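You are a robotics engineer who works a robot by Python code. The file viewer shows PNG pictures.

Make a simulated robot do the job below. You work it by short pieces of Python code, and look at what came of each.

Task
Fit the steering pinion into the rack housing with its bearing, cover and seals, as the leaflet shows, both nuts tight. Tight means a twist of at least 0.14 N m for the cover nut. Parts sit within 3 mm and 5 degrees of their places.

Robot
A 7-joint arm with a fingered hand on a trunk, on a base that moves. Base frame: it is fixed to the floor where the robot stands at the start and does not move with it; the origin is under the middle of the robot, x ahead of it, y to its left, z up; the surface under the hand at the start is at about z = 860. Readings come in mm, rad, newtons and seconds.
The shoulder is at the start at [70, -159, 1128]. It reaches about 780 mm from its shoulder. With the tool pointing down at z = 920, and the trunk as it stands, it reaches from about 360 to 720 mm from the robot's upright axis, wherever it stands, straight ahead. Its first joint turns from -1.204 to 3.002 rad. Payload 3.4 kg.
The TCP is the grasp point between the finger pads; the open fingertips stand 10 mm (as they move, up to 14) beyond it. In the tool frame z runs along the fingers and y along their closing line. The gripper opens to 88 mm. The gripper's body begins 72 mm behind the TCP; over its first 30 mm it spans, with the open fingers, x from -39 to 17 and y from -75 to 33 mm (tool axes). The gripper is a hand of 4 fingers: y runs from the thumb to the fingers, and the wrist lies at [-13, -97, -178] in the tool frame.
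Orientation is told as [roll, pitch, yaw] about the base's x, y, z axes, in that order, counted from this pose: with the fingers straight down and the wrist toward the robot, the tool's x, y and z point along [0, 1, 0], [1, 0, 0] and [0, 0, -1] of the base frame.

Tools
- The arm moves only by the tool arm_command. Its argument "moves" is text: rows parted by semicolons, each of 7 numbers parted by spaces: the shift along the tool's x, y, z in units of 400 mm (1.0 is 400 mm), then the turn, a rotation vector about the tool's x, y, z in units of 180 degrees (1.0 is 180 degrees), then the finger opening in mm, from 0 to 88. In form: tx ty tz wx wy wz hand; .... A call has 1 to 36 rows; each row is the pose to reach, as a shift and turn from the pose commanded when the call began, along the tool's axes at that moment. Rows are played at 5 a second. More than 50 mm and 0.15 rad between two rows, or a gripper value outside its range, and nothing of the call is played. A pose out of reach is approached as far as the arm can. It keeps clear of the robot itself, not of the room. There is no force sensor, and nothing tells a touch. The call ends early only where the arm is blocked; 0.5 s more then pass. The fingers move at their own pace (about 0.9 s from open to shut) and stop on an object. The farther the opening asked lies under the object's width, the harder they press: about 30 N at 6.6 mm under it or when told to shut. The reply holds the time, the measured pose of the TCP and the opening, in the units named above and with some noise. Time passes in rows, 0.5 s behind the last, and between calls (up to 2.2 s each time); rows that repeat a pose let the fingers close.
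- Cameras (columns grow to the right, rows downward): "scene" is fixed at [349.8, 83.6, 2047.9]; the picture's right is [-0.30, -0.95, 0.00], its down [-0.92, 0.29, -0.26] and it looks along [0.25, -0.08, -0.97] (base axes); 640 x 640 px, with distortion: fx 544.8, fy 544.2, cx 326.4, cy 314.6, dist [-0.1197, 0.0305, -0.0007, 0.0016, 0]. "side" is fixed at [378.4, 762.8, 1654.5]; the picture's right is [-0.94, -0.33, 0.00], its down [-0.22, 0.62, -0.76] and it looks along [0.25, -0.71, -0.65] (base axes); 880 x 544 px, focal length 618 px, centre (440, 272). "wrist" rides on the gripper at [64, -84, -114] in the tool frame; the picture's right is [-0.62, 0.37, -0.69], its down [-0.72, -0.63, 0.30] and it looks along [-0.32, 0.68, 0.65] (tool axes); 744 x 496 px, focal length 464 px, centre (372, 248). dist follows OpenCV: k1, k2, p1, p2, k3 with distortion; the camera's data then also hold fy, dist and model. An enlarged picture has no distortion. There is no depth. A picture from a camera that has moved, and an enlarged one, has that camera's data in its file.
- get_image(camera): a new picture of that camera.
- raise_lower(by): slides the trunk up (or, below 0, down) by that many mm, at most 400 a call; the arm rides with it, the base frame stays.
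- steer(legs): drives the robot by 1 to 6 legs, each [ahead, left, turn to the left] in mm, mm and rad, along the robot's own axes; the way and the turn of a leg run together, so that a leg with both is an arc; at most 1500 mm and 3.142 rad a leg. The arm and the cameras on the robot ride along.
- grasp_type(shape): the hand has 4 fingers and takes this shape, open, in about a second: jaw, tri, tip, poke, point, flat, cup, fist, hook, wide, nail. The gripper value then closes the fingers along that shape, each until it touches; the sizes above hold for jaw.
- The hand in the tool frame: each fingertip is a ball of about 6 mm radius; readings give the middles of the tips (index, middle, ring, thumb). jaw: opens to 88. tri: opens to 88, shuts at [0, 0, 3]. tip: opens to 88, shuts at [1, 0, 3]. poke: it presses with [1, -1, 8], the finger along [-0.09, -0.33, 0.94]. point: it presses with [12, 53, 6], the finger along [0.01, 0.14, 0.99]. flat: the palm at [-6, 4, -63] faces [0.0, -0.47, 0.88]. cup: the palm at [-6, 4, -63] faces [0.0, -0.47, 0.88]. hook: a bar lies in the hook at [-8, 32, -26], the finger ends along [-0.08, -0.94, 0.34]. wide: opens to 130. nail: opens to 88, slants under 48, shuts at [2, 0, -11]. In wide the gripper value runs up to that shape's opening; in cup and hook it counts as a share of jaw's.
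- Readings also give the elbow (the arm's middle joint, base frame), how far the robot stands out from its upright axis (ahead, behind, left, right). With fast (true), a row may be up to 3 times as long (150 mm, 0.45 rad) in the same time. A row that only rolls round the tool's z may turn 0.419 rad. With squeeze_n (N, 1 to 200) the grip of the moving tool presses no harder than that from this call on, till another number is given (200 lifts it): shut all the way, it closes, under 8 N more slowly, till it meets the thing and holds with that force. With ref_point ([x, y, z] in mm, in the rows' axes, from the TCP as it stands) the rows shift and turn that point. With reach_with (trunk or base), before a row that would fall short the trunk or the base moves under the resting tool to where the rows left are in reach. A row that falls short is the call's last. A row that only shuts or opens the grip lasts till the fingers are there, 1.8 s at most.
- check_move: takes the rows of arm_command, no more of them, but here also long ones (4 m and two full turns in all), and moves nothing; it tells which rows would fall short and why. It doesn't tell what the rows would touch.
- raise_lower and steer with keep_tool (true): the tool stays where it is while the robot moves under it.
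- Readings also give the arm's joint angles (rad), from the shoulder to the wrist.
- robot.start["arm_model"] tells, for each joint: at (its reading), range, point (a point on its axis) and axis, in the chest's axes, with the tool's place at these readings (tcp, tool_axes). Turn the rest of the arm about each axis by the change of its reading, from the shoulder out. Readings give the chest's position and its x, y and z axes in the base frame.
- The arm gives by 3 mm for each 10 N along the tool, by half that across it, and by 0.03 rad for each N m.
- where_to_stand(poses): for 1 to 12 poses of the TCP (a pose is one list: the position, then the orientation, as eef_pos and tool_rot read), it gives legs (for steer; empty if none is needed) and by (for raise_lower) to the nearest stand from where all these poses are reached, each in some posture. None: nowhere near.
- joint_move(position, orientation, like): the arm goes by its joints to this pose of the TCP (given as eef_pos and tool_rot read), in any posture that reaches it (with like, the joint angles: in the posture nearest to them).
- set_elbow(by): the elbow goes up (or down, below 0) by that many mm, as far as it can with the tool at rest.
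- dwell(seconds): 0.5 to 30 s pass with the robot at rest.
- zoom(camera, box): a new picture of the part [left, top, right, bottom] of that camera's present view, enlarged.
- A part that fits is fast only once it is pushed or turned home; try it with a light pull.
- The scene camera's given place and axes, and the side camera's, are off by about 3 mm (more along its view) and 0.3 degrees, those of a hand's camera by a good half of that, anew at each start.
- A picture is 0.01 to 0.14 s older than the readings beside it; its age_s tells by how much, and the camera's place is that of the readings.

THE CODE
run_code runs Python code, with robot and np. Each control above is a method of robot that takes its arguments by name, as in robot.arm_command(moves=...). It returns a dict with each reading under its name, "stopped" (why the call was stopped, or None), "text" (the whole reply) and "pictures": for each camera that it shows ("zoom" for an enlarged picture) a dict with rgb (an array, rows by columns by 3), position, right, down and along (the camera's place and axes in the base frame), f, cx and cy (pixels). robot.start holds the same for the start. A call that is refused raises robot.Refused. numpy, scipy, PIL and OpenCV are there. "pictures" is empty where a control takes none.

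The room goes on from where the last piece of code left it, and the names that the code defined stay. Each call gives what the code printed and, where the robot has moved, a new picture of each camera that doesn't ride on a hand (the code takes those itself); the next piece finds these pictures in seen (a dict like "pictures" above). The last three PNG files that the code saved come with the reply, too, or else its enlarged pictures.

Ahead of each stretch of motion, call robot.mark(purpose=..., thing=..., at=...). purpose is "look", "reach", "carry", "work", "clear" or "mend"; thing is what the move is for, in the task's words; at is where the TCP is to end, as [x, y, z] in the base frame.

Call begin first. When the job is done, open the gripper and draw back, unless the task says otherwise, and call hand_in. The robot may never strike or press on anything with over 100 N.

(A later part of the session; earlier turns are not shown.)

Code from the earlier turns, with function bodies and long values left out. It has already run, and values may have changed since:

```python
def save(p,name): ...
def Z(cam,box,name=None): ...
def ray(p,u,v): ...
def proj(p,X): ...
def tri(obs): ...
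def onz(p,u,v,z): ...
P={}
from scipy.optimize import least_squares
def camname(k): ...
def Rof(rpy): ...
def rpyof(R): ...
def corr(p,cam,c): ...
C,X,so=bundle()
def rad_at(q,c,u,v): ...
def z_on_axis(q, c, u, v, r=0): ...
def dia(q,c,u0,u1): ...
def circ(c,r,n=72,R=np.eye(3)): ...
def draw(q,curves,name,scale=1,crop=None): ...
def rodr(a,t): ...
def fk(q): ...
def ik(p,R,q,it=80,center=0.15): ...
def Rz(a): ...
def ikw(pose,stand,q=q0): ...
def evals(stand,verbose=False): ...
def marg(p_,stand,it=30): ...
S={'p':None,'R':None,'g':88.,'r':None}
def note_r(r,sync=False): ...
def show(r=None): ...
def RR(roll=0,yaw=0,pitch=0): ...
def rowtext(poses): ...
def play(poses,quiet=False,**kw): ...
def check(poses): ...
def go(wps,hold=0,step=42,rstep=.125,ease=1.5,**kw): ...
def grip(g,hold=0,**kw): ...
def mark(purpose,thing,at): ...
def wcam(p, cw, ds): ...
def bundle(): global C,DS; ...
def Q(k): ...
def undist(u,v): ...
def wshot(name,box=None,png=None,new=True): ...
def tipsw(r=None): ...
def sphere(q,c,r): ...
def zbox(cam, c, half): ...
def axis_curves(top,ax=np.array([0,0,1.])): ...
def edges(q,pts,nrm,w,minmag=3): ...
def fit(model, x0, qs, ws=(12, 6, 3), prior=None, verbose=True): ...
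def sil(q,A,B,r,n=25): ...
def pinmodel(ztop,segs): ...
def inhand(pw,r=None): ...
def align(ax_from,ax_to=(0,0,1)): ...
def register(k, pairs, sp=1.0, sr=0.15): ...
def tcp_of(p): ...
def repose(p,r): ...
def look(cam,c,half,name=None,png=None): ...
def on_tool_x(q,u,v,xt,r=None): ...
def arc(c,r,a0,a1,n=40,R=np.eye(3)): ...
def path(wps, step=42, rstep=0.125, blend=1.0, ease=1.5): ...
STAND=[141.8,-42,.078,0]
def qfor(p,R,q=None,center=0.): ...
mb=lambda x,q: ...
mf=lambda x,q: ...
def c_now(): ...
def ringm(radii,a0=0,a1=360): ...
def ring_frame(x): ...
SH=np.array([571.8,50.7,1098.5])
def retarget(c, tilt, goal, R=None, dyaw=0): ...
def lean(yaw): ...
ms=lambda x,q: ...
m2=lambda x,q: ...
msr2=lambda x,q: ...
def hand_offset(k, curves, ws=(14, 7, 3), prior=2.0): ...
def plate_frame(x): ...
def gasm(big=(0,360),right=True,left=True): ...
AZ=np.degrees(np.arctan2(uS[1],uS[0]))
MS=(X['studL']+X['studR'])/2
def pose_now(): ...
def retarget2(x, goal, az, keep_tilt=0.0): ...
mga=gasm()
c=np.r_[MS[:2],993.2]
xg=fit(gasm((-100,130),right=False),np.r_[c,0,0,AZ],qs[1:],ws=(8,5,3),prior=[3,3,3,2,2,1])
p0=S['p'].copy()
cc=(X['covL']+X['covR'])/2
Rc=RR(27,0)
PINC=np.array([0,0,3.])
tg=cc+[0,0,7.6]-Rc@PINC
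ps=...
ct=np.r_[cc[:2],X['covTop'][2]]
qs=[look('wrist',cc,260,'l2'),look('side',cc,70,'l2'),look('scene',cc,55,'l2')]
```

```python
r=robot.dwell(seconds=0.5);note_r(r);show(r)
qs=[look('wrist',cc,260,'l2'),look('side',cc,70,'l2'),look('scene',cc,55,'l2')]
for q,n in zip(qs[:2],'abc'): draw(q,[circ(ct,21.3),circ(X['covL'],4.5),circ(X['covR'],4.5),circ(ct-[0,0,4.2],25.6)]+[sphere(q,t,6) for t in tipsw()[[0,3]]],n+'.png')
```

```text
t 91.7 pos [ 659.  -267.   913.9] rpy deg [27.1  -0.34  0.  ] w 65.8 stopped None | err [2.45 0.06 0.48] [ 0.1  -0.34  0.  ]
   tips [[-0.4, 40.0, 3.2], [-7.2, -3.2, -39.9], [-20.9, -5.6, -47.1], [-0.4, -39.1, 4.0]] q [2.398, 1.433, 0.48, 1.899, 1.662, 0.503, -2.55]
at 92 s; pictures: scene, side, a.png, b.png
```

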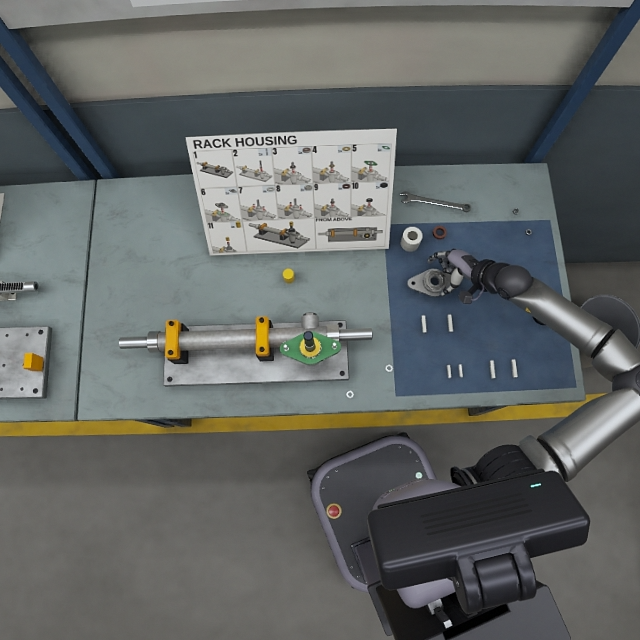

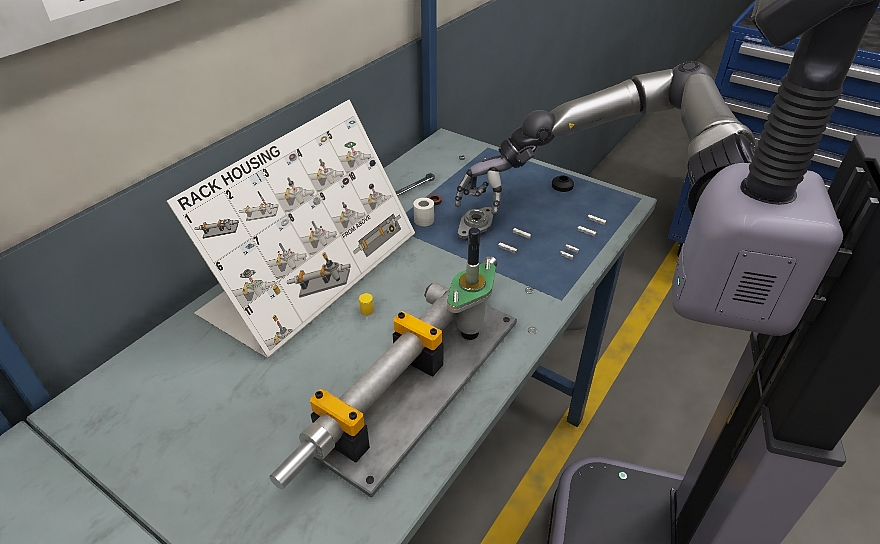

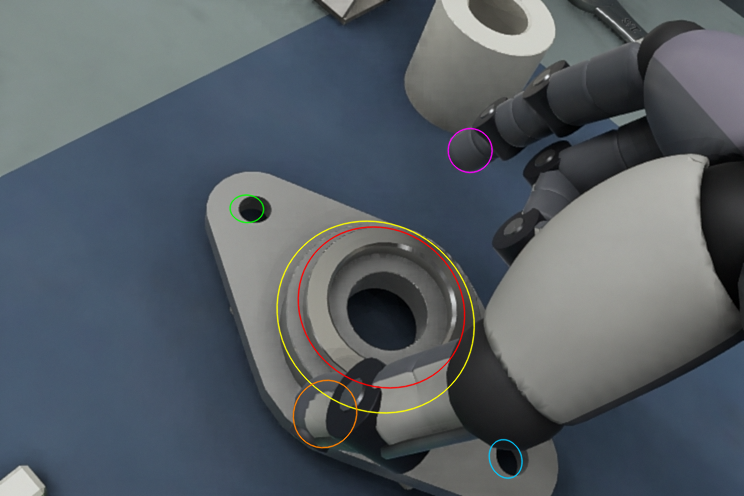

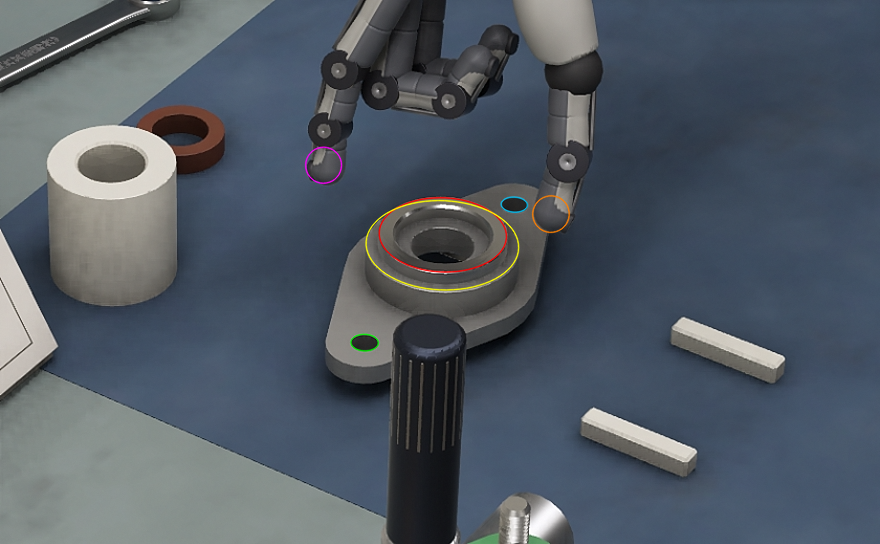

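```python
cv=[circ(X['covL'],4.5),arc(X['covR'],4.5,100,330)]
ho=hand_offset('l2_wrist',cv,ws=(12,7,3))
mid=tipsw()[[0,3]].mean(0)+ho;goal=cc+[0,0,7.4];d=goal-mid;print(ho,d)
r=go([(S['p']+d+[0,0,8],None,None,10),(S['p']+d,None,None,5)],ease=1)
qs=[look('wrist',cc,280,'l3'),look('side',cc,70,'l3')]
ho=hand_offset('l3_wrist',cv,ws=(12,7,3));print(tipsw()[[0,3]]+ho-cc)
draw(qs[0],[c_-ho for c_ in cv],'a.png');draw(qs[1],[sphere(qs[1],t+ho,6) for t in tipsw()[[0,3]]],'b.png')
```

```text
fit [-1.67  1.72  0.83] median px 0.07 inl [(111, 113)]
[-1.67  1.72  0.83] [ -1.24  -1.7  -26.8 ]
t 93.1 pos [ 656.  -267.1  886.5] rpy deg [27.1  -0.34  0.  ] w 65.6 stopped None | err [ 0.69  1.66 -0.11] [ 0.1  -0.34  0.  ]
   tips [[0.4, 38.4, 2.7], [-7.2, -3.2, -39.9], [-20.9, -5.6, -47.1], [-0.3, -40.1, 2.3]] q [2.325, 1.403, 0.456, 1.878, 1.667, 0.405, -2.567]
fit [-1.17 -0.59  3.34] median px 0.05 inl [(88, 113)]
[[ 36.68  -0.41  10.71]
 [-41.81  -1.21  10.27]]
at 93 s; pictures: scene, side, a.png, b.png
```

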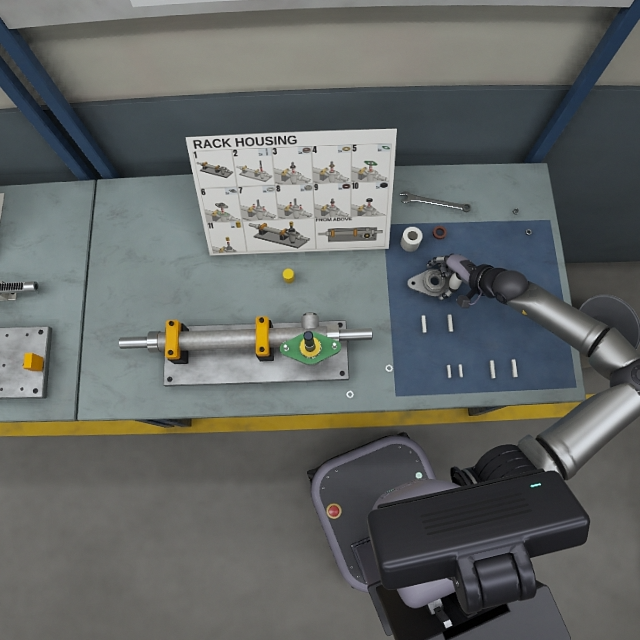

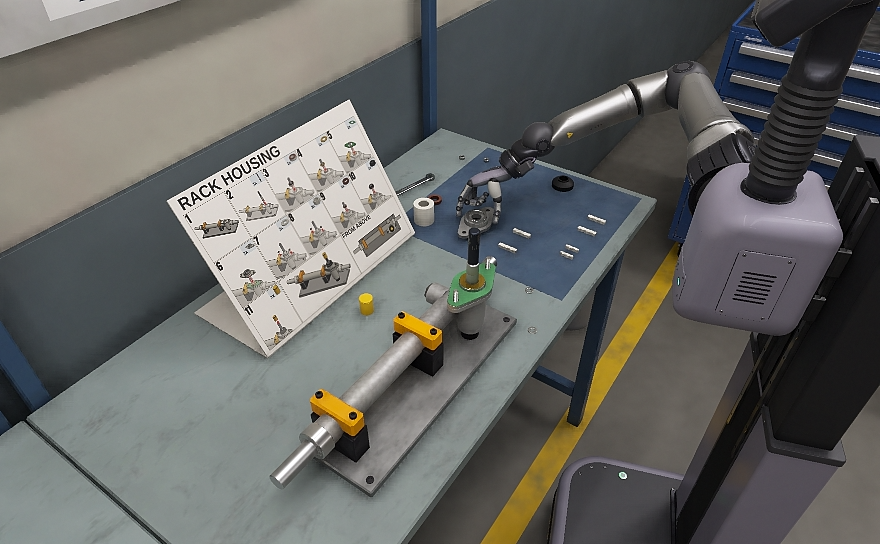

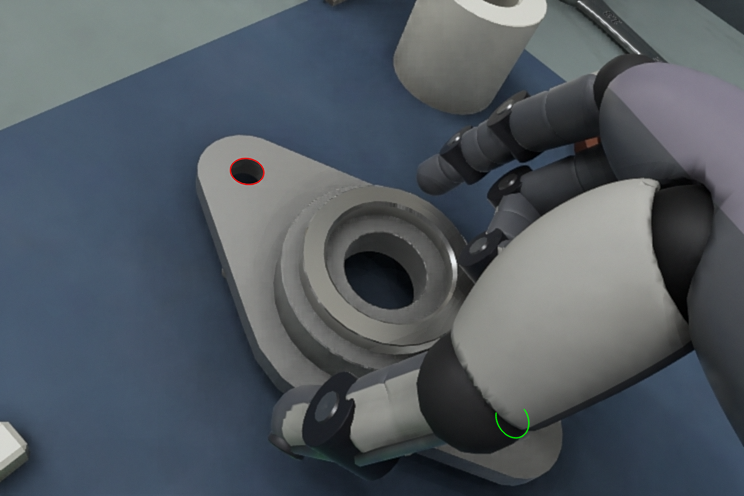

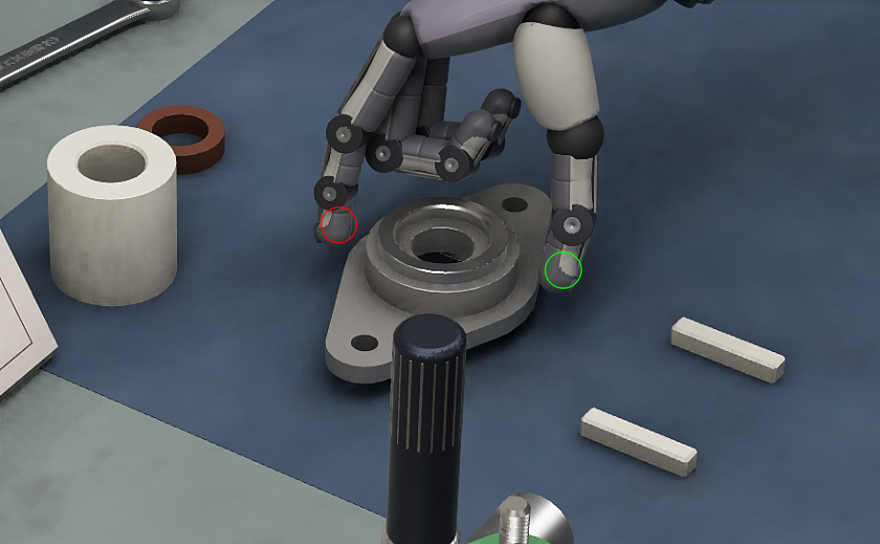

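```python
def hand_offset2(kw,wp,others):
    # wp: (world point,u,v) in wrist picture; others: (picture key,tip index,u,v)
    tw=tipsw()
    def res(x):
        r=[(proj(Q(kw),np.array(p)-x)-[u,v]) for p,u,v in wp]+[(proj(Q(k),tw[i]+x)-[u,v])/2 for k,i,u,v in others]
        return np.r_[np.concatenate(r),x/2.5]
    so=least_squares(res,np.zeros(3));print('offset',so.x,so.fun[:-3]);return so.x
ho=hand_offset2('l3_wrist',[(X['covL'],247,171)],[('l3_side',0,335,226),('l3_side',3,559,274)])
print(tipsw()[[0,3]]+ho-cc)
```

```text
offset [-0.1  -0.3   1.95] [-0.25  0.23  0.19  1.12  0.36 -0.31]
[[ 37.76  -0.12   9.32]
 [-40.74  -0.92   8.88]]
at 93 s; pictures: none, as the robot has not moved
```

```python
p1=S['p']+[1.2,.4,-1.7]
r=play([(p1,S['R'],66),(p1,S['R'],0)],squeeze_n=18)
qs=[look('wrist',cc,280,'l4','c.png'),look('side',cc,70,'l4'),look('scene',cc,55,'l4')]
HT=ct[2]-cc[2]
print('bore r',rad_at(Q('l1_scene'),ct-[0,0,7],296,314),rad_at(Q('l1_scene'),ct-[0,0,7],350,312))
def covm(right=True,a=(-100,130)):
    def m(x,q):
        R=plate_frame(x);o=[circ(x[:3]+R@[47.55,0,0],4.5,30,R),arc(x[:3]+R@[0,0,HT],20.9,a[0],a[1],50,R)]
        if right: o.append(circ(x[:3]-R@[47.55,0,0],4.5,30,R))
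        return o
    return m
u=X['covL']-X['covR'];x0=np.r_[cc,0,0,np.degrees(np.arctan2(u[1],u[0]))]
mc=covm();xc=fit(mc,x0,qs[1:],ws=(6,3),prior=[3,3,3,2,2,1]);draw(qs[1],mc(xc,0),'a.png');draw(qs[2],mc(xc,0),'b.png');print(x0)
```

```text
t 94.8 pos [ 657.1 -267.7  883.7] rpy deg [27.1  -0.34  0.  ] w 46.4 stopped None | err [ 0.59  0.66 -1.21] [ 0.1  -0.34  0.  ]
   tips [[0.6, 29.6, 4.0], [-7.3, -2.6, -45.2], [-21.3, -5.4, -50.5], [0.0, -31.4, 2.7]] q [2.314, 1.391, 0.456, 1.873, 1.67, 0.391, -2.564]
bore r 9.772283725105462 11.7131959459812
fit [ 655.95 -264.58  877.61   -1.72    0.91   75.64] median px 0.47 inl [(107, 112), (84, 112)]
[ 656.55 -265.7   877.15    0.      0.     74.89]
at 95 s; pictures: scene, side, c.png, a.png, b.png
```

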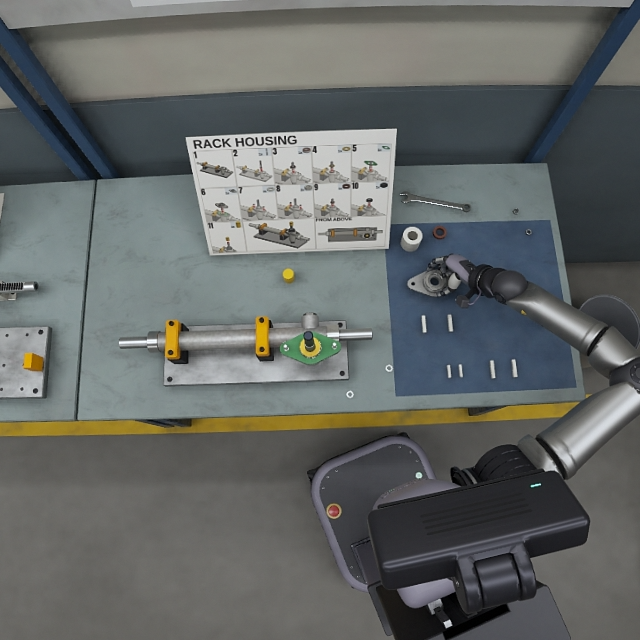

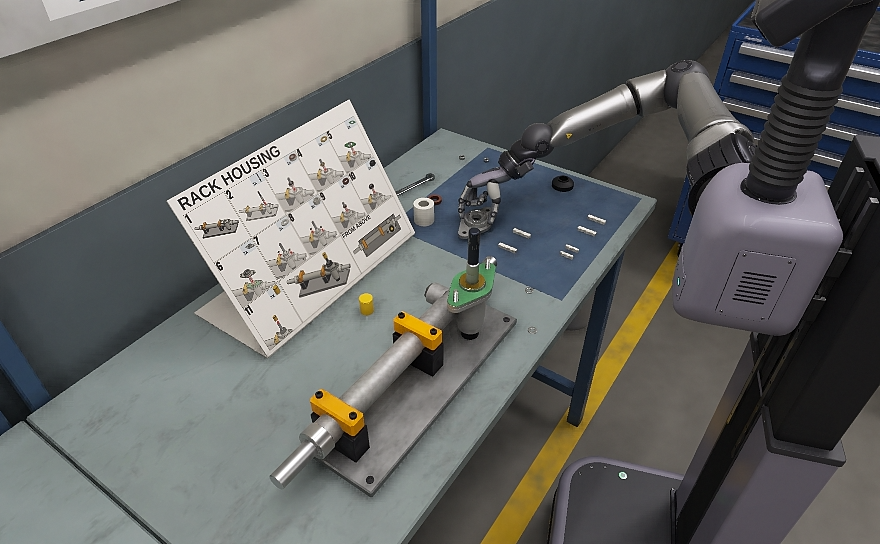

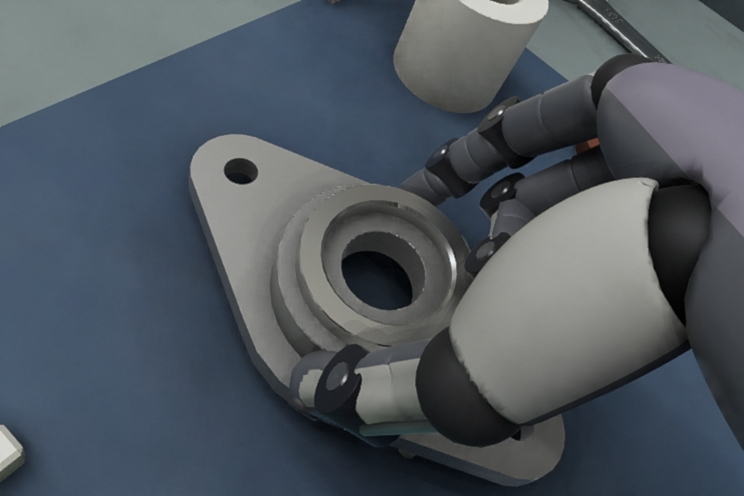

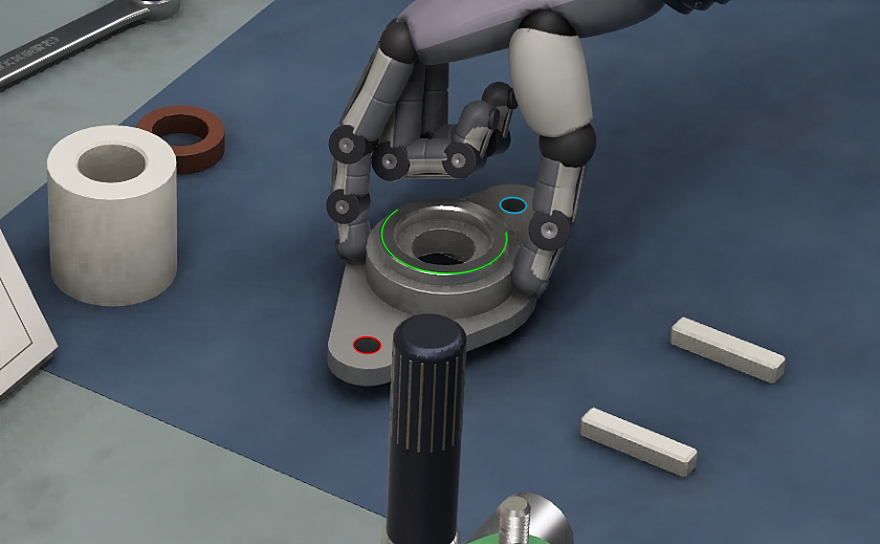

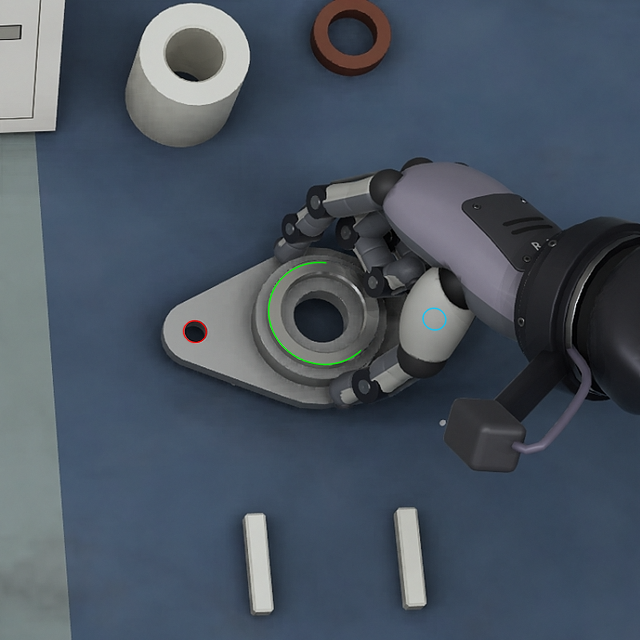

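```python
PART=inhand(xc[:3]);PARTR=Rof(S['r']['tool_rot']).T@plate_frame(xc)
mark('carry','cover',np.r_[MS[:2],1000]-S['R']@PART)
r=go([(S['p']+[0,0,40],None,None,12)],ease=1)
x0=pose_now();qs=[look('wrist',x0[:3],280,'l5','c.png'),look('side',x0[:3],70,'l5'),look('scene',x0[:3],55,'l5')]
xc=fit(mc,x0,qs[1:],ws=(12,6,3),prior=[4,4,4,5,5,2]);draw(qs[1],mc(xc,0),'a.png');draw(qs[2],mc(xc,0),'b.png');print(x0)
```

```text
t 96.3 pos [ 658.6 -267.5  925.2] rpy deg [27.1  -0.34  0.  ] w 46.2 stopped None | err [2.09 0.86 0.29] [ 0.1  -0.34  0.  ]
   tips [[0.6, 29.6, 4.0], [-7.0, -1.8, -48.8], [-20.8, -4.6, -55.0], [0.0, -31.4, 2.7]] q [2.433, 1.459, 0.496, 1.908, 1.662, 0.557, -2.557]
fit [ 655.8  -265.46  917.66   -1.43    0.26   75.44] median px 0.49 inl [(109, 112), (82, 112)]
[ 657.45 -264.38  919.11   -1.72    0.91   75.64]
at 96 s; pictures: scene, side, c.png, a.png, b.png
```

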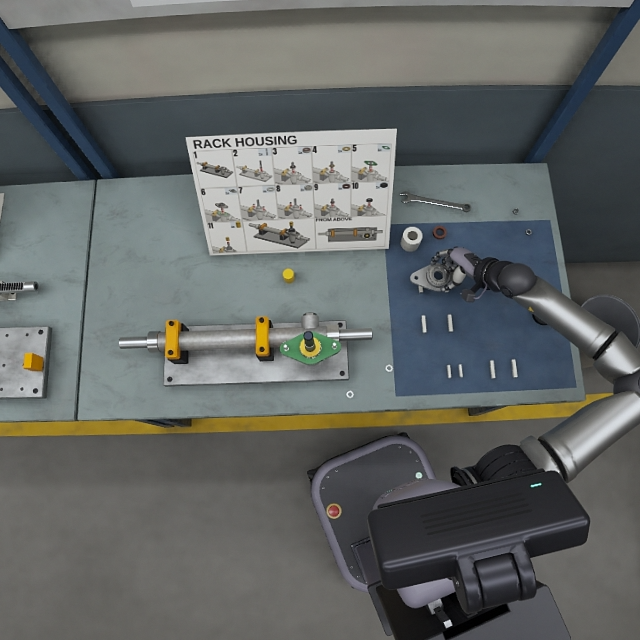

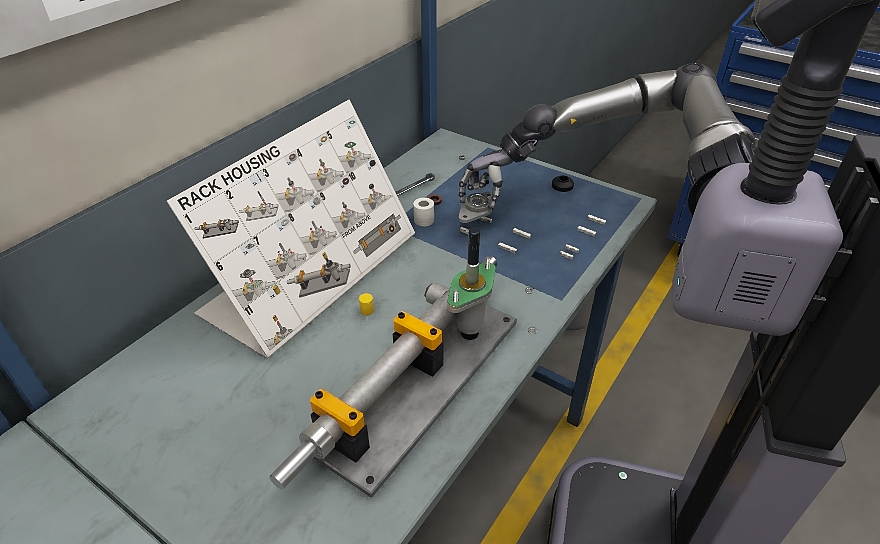

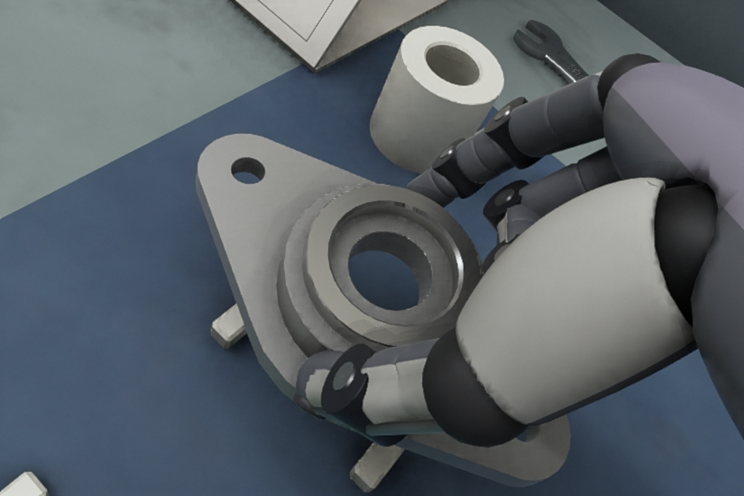

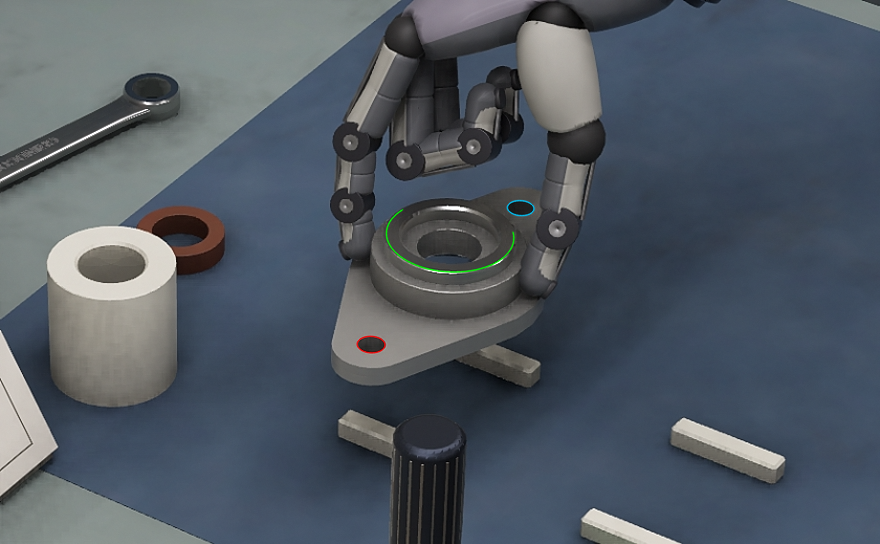

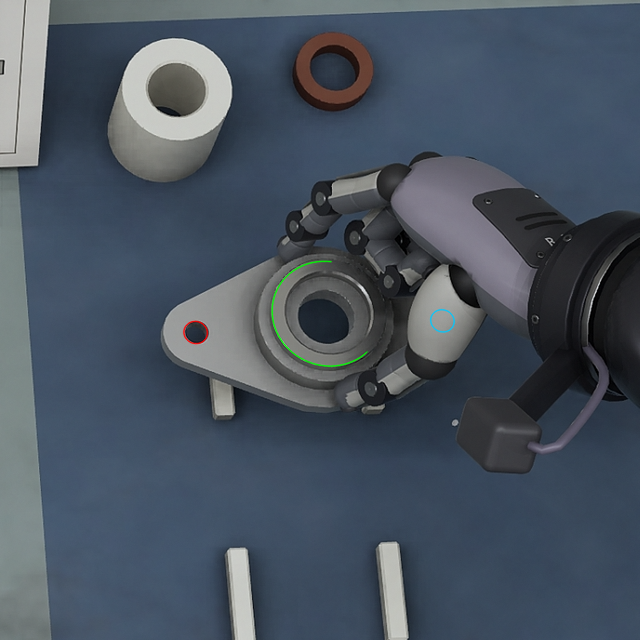

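```python
h,Rh=retarget2(xc,np.r_[SH[:2],1114],AZ)
ps=path([([635,-200,1060],Rh,None),(h+[6,-80,24],None,None),(h+[0,0,16],None,None,28),(h,None,None,12)],step=40,ease=1.8)
r=play(ps)
x0=np.r_[SH[:2],1114,0,0,AZ];qs=[look('wrist',x0[:3],280,'l6','c.png'),look('side',x0[:3],80,'l6'),look('scene',x0[:3],55,'l6')]
xc=fit(mc,x0,qs[1:],ws=(14,7,3),prior=[4,4,4,5,5,2]);draw(qs[1],mc(xc,0),'a.png');draw(qs[2],mc(xc,0),'b.png')
```

```text
t 99.9 pos [ 571.8   47.9 1120.5] rpy deg [27.39  0.69 -0.69] w 46.0 stopped None | err [-0.8   0.16 -0.71] [ 0.23 -0.13 -0.07]
   tips [[0.6, 29.6, 4.0], [-7.0, -1.8, -48.8], [-20.8, -4.6, -55.0], [0.0, -31.4, 2.7]] q [2.608, 0.567, 1.021, 2.128, 1.656, 0.801, -1.316]
fit [ 572.19   49.23 1111.33    0.41   -2.1    74.87] median px 0.45 inl [(109, 112), (89, 112)]
at 100 s; pictures: scene, side, c.png, a.png, b.png
```

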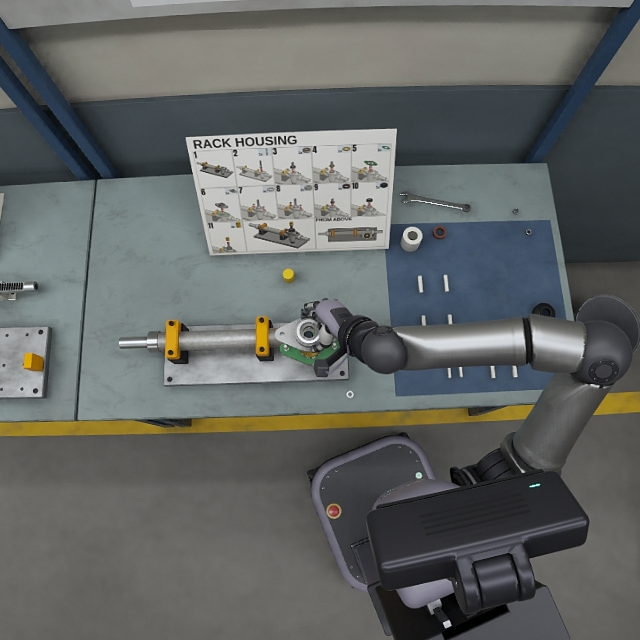

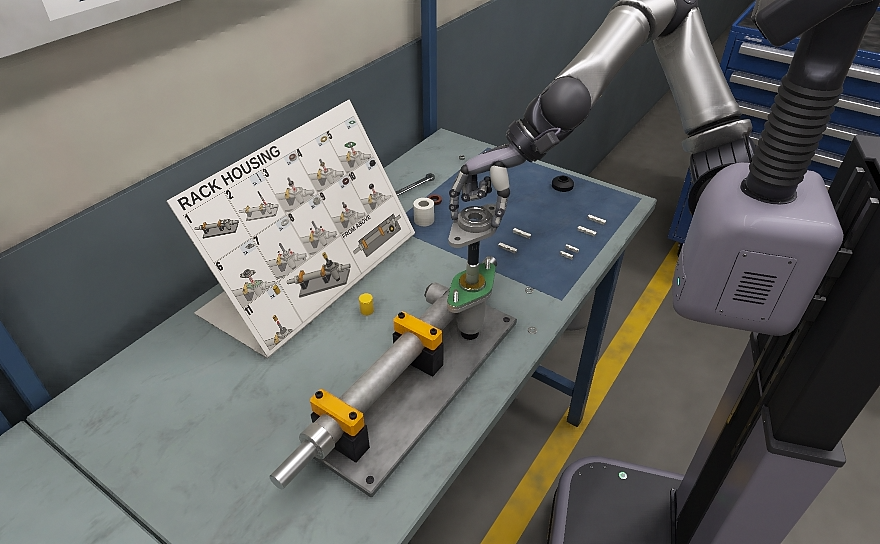

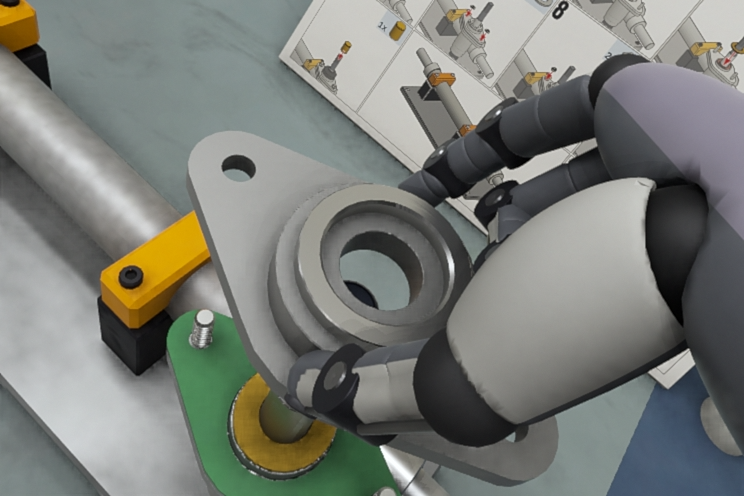

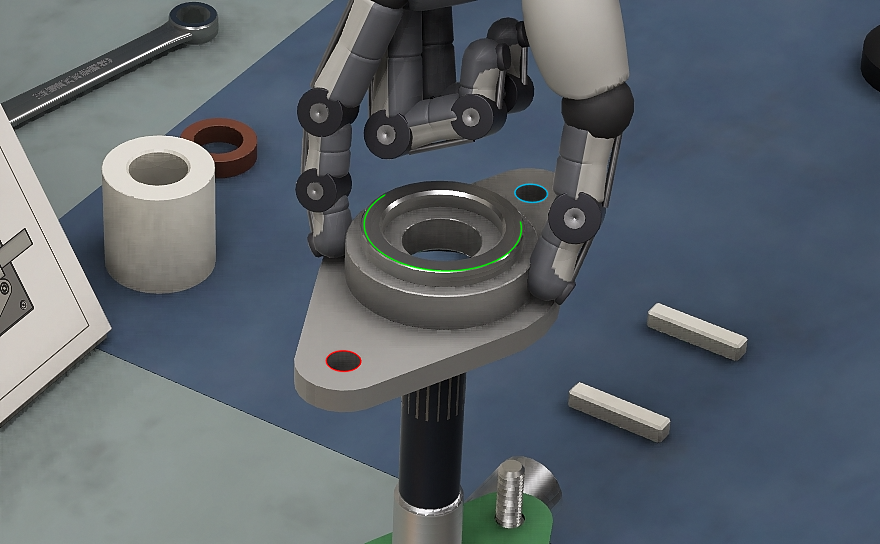

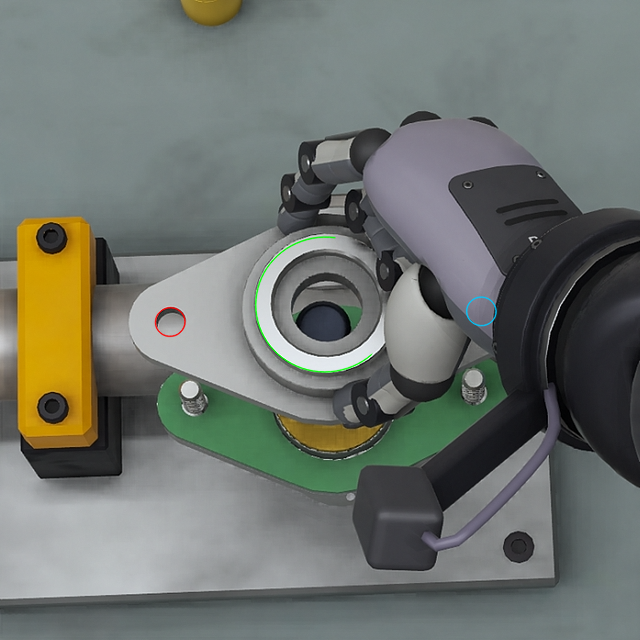

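```python
p1,R1=retarget2(xc,np.r_[571.95,50.6,1106],AZ)
r=go([(p1,R1,None,4),(p1-[0,0,10],R1,None,7),(p1-[0,0,63],R1,None,14)],ease=1,rstep=.07)
x0=np.r_[572,50.6,1043,0,0,AZ];qs=[look('wrist',x0[:3],280,'l7','c.png'),look('side',x0[:3],80,'l7'),look('scene',x0[:3],55,'l7')]
xc=fit(mc,x0,qs[1:],ws=(10,6,3),prior=[4,4,4,5,5,2]);draw(qs[1],mc(xc,0),'a.png');draw(qs[2],mc(xc,0),'b.png')
R=plate_frame(xc);print('L',xc[:3]+R@[47.7,0,0]-X['studL'],'R',xc[:3]+R@[-47.7,0,0]-X['studR'])
```

```text
t 102.0 pos [ 574.5   49.8 1051.7] rpy deg [26.13  0.52 -0.74] w 46.0 stopped None | err [ 2.18  0.5  -1.2 ] [ 0.17 -0.06 -0.07]
   tips [[0.6, 29.6, 4.0], [-7.0, -1.8, -48.8], [-20.8, -4.6, -55.0], [0.0, -31.4, 2.7]] q [2.524, 0.503, 0.92, 2.218, 1.358, 0.723, -1.056]
fit [ 572.39   50.2  1043.81    0.03   -0.48   74.87] median px 0.39 inl [(106, 112), (90, 112)]
L [-0.33 -0.04 31.28] R [-0.24 -0.02 30.87]
at 102 s; pictures: scene, side, c.png, a.png, b.png
```

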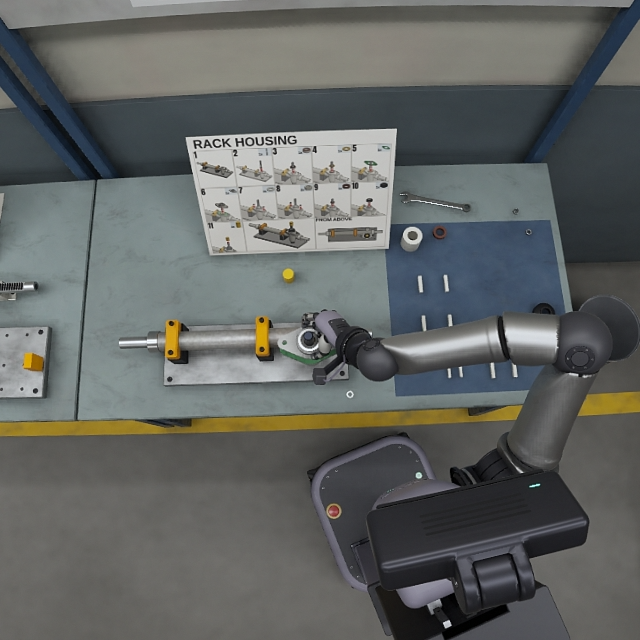

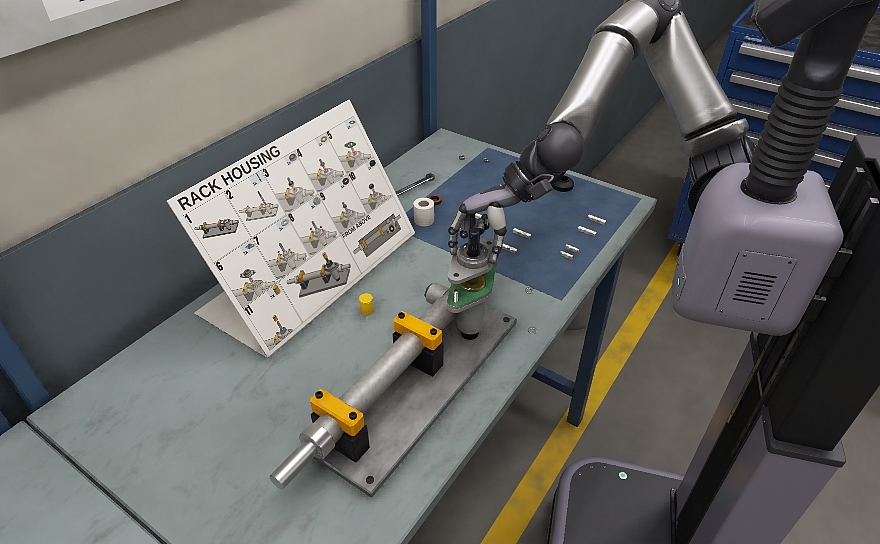

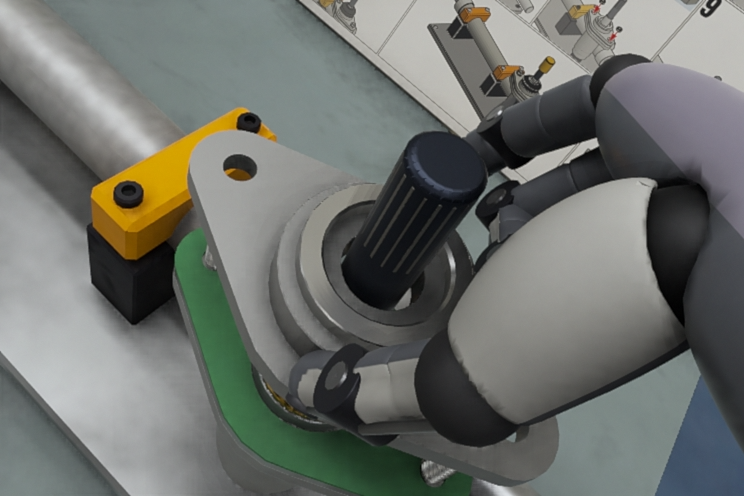

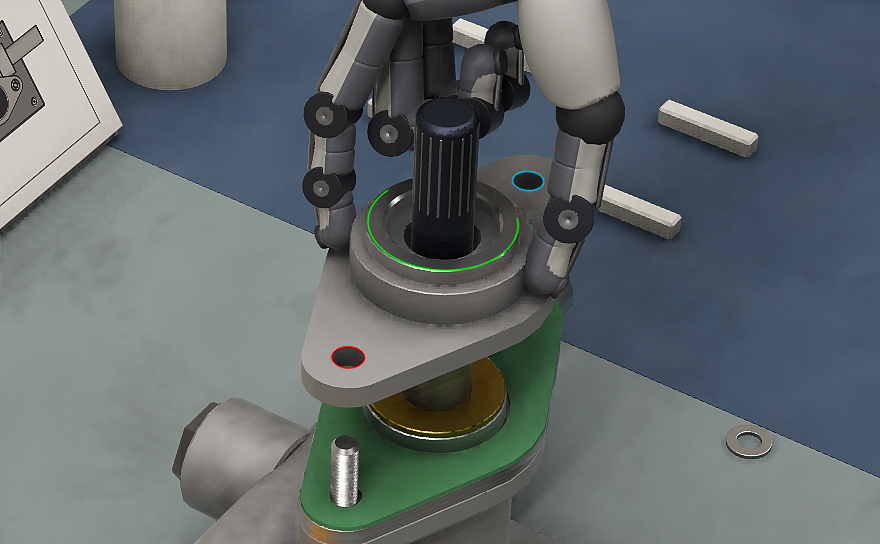

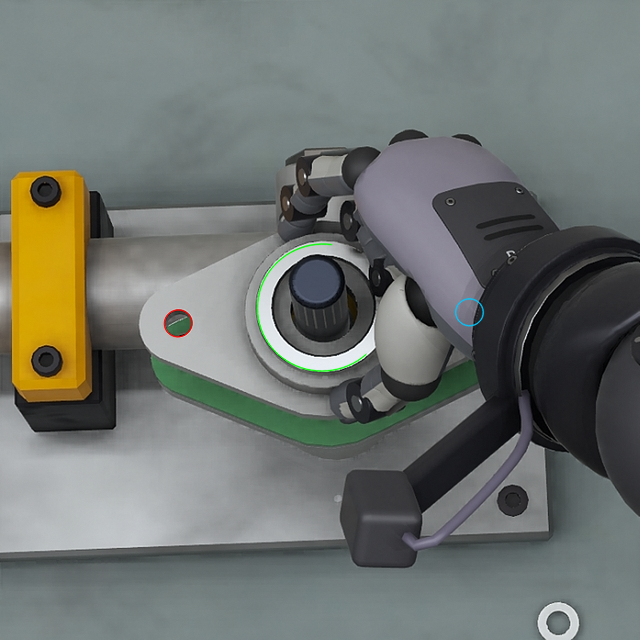

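```python
p1=S['p']+[.1,.1,0]
r=go([(p1-[0,0,20],None,None,8),(p1-[0,0,30],None,None,5),(p1-[0,0,48],None,None,5)],ease=1)
x0=np.r_[MS[:2],999.7,0,0,AZ];qs=[look('wrist',x0[:3],280,'l8','c.png'),look('side',x0[:3],70,'l8'),look('scene',x0[:3],55,'l8')]
xc=fit(covm(False),x0,qs[1:],ws=(8,5,3),prior=[4,4,4,5,5,2]);draw(qs[1],mc(xc,0)[1:2],'a.png');draw(qs[2],mc(xc,0)[1:2],'b.png')
```

```text
t 104.4 pos [ 571.8   50.1 1008.6] rpy deg [25.9   0.11 -0.63] w 36.4 stopped None | err [-0.62  0.7   3.7 ] [-0.06 -0.45  0.05]
   tips [[-1.1, 25.2, 2.4], [-7.0, -1.8, -48.8], [-20.8, -4.6, -55.0], [0.9, -26.2, 2.9]] q [2.423, 0.466, 0.878, 2.25, 1.126, 0.726, -0.873]
fit [573.17  50.91 999.89  -6.02   3.22  76.23] median px 0.52 inl [(66, 81), (68, 81)]
at 106 s; pictures: scene, side, c.png, a.png, b.png
```

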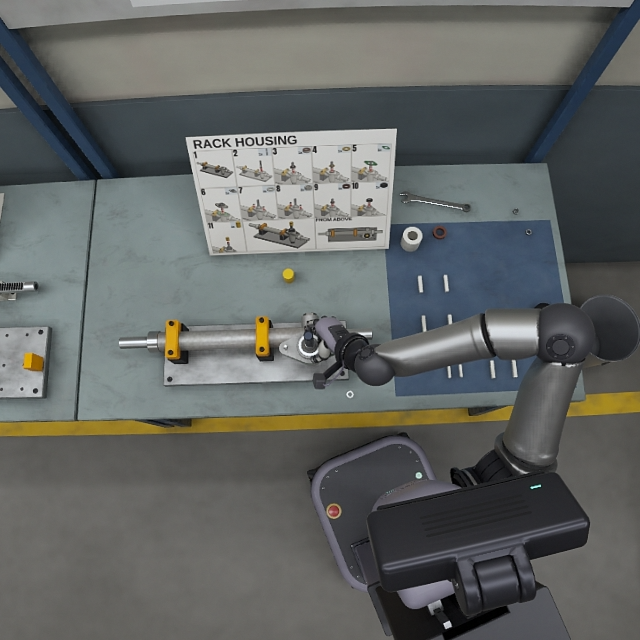

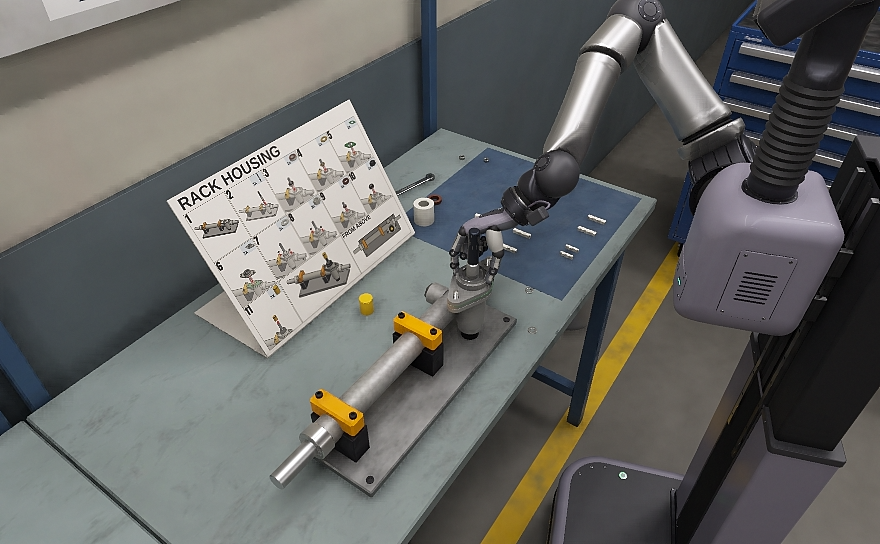

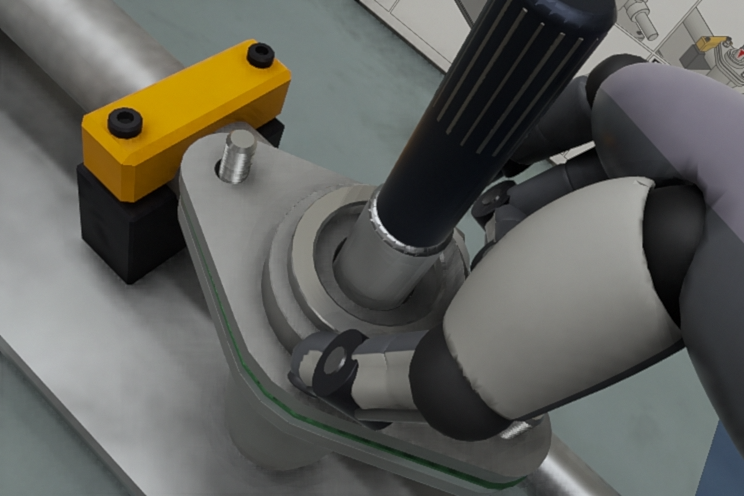

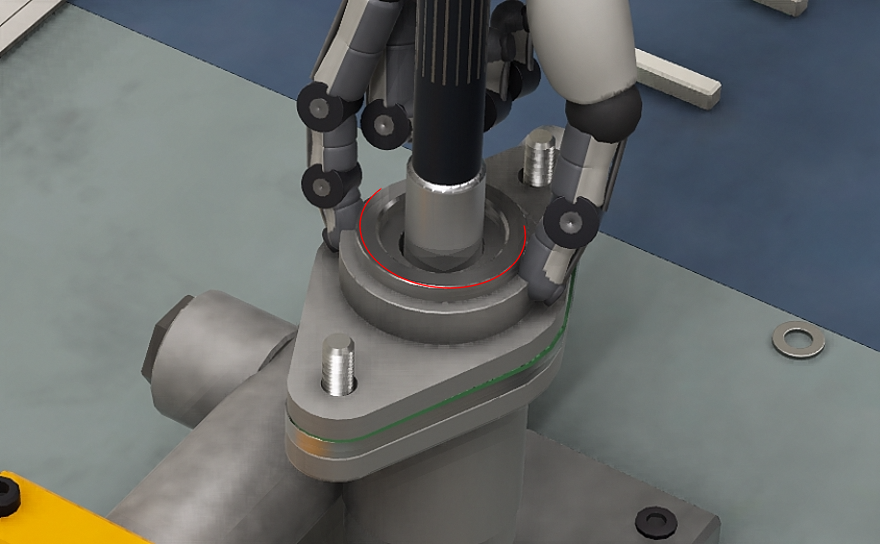

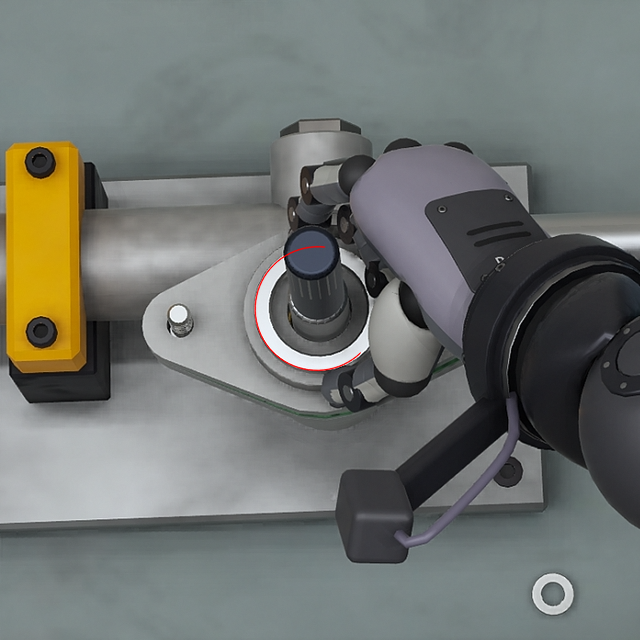

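```python
p0=S['p'].copy()
mark('clear','cover',p0+[0,0,45]+50*lean(-1))
r=play([(p0+[0,0,3],S['R'],70)],quiet=True)
w1=X['wash1'].copy();w2=X['wash2'].copy()
for w_ in (w1,w2):
    for t in (0,-10):
        print(w_,t,[ (y,round(marg(list(w_-[0,0,3])+[np.radians(t),0,np.radians(y)],STAND),2)) for y in (-75,-60,-45,-30,-15)])
qs=[look('side',x0[:3],70,'m1','a.png')];show(r)
```

```text
[ 502.77 -105.71  863.36] 0 [(-75, np.float64(0.33)), (-60, np.float64(0.23)), (-45, np.float64(0.13)), (-30, np.float64(0.05)), (-15, np.float64(-0.1))]
[ 502.77 -105.71  863.36] -10 [(-75, np.float64(0.45)), (-60, np.float64(0.35)), (-45, np.float64(0.25)), (-30, np.float64(0.15)), (-15, np.float64(0.07))]
[473.66  -5.94 863.36] 0 [(-75, np.float64(0.39)), (-60, np.float64(0.39)), (-45, np.float64(0.33)), (-30, np.float64(0.23)), (-15, np.float64(0.14))]
[473.66  -5.94 863.36] -10 [(-75, np.float64(0.4)), (-60, np.float64(0.38)), (-45, np.float64(0.38)), (-30, np.float64(0.36)), (-15, np.float64(0.25))]
t 106.6 pos [ 572.8   50.1 1007. ] rpy deg [26.13  0.57 -0.63] w 68.1 stopped None | err [ 0.38  0.7  -0.9 ] [0.17 0.   0.05]
   tips [[0.7, 41.6, 3.4], [-7.4, -2.6, -40.3], [-21.6, -6.0, -47.4], [0.1, -42.9, 3.0]] q [2.421, 0.469, 0.876, 2.25, 1.124, 0.721, -0.873]
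at 107 s; pictures: scene, side, a.png
```

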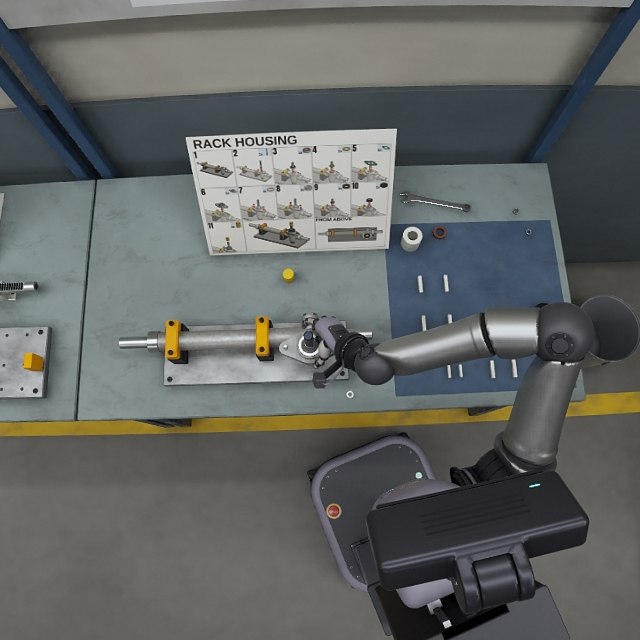

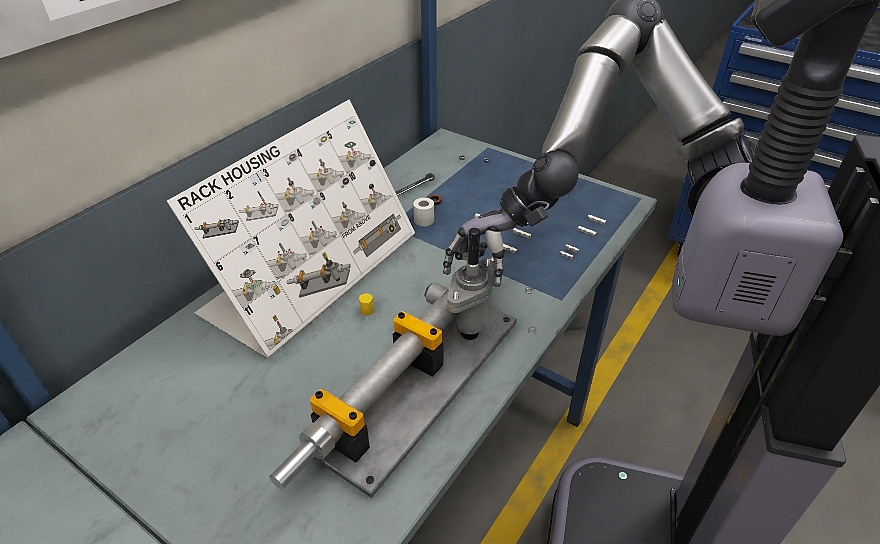

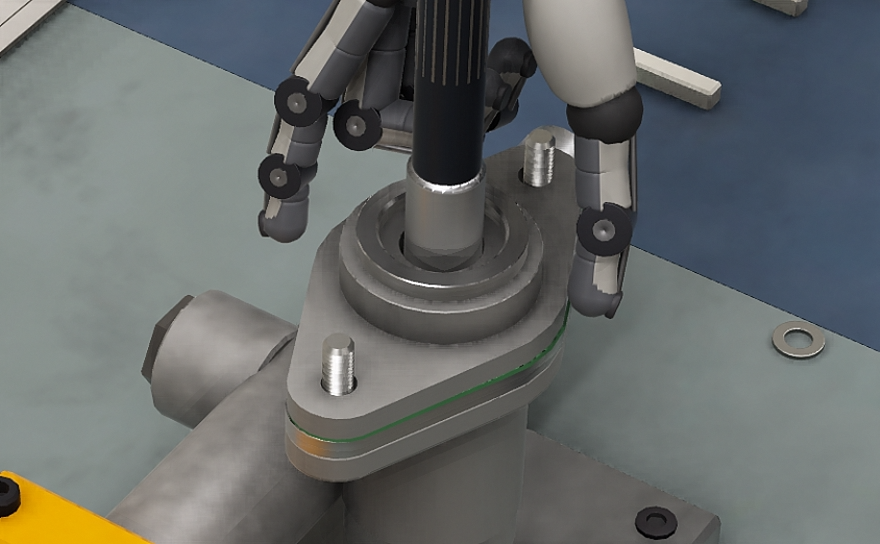

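```python
r=robot.grasp_type(shape='nail');note_r(r);S['g']=88
p0=S['p'].copy()
Rw=RR(-10,-40);NAIL=np.array([.5,0,-11.])
tg=np.r_[w1[:2],869.5]-Rw@NAIL
ps=path([(p0+[0,0,30],None,88,18),(p0+[0,0,44]+58*lean(-1),None,88,30),([520,-95,1020],RR(0,-30),26),(tg+[0,0,70],Rw,26),(tg+[0,0,24],Rw,26,16)],ease=1.5)
check(ps)
mark('reach','washer',tg)
r=play(ps)
qs=[look('wrist',w1,200,'n1'),look('side',w1+[0,0,15],50,'n1'),look('scene',w1,45,'n1')]
for q,n in zip(qs,'abc'): draw(q,[circ(w1,7.9),circ(w1,4.15)]+[sphere(q,t,6) for t in tipsw()[[0,3]]],n+'.png')
```

```text
every row is in reach
fingertips at the last pose, as now bent (base frame): [[538.0, -138.0, 880.0], [499.0, -105.0, 922.0], [489.0, -113.0, 931.0], [463.0, -75.0, 880.0]]
t 111.6 pos [ 501.8 -107.8  881.7] rpy deg [ -9.51  -0.17 -39.88] w 26.3 stopped None | err [ 0.57 -0.25 -1.05] [ 0.26 -0.45  0.12]
   tips [[1.1, 19.6, -11.4], [-6.8, -2.6, -39.7], [-21.6, -6.0, -47.4], [1.4, -19.2, -12.4]] q [2.334, 0.133, 0.658, 2.337, 1.525, 1.19, -0.531]
at 112 s; pictures: scene, side, a.png, b.png, c.png
```

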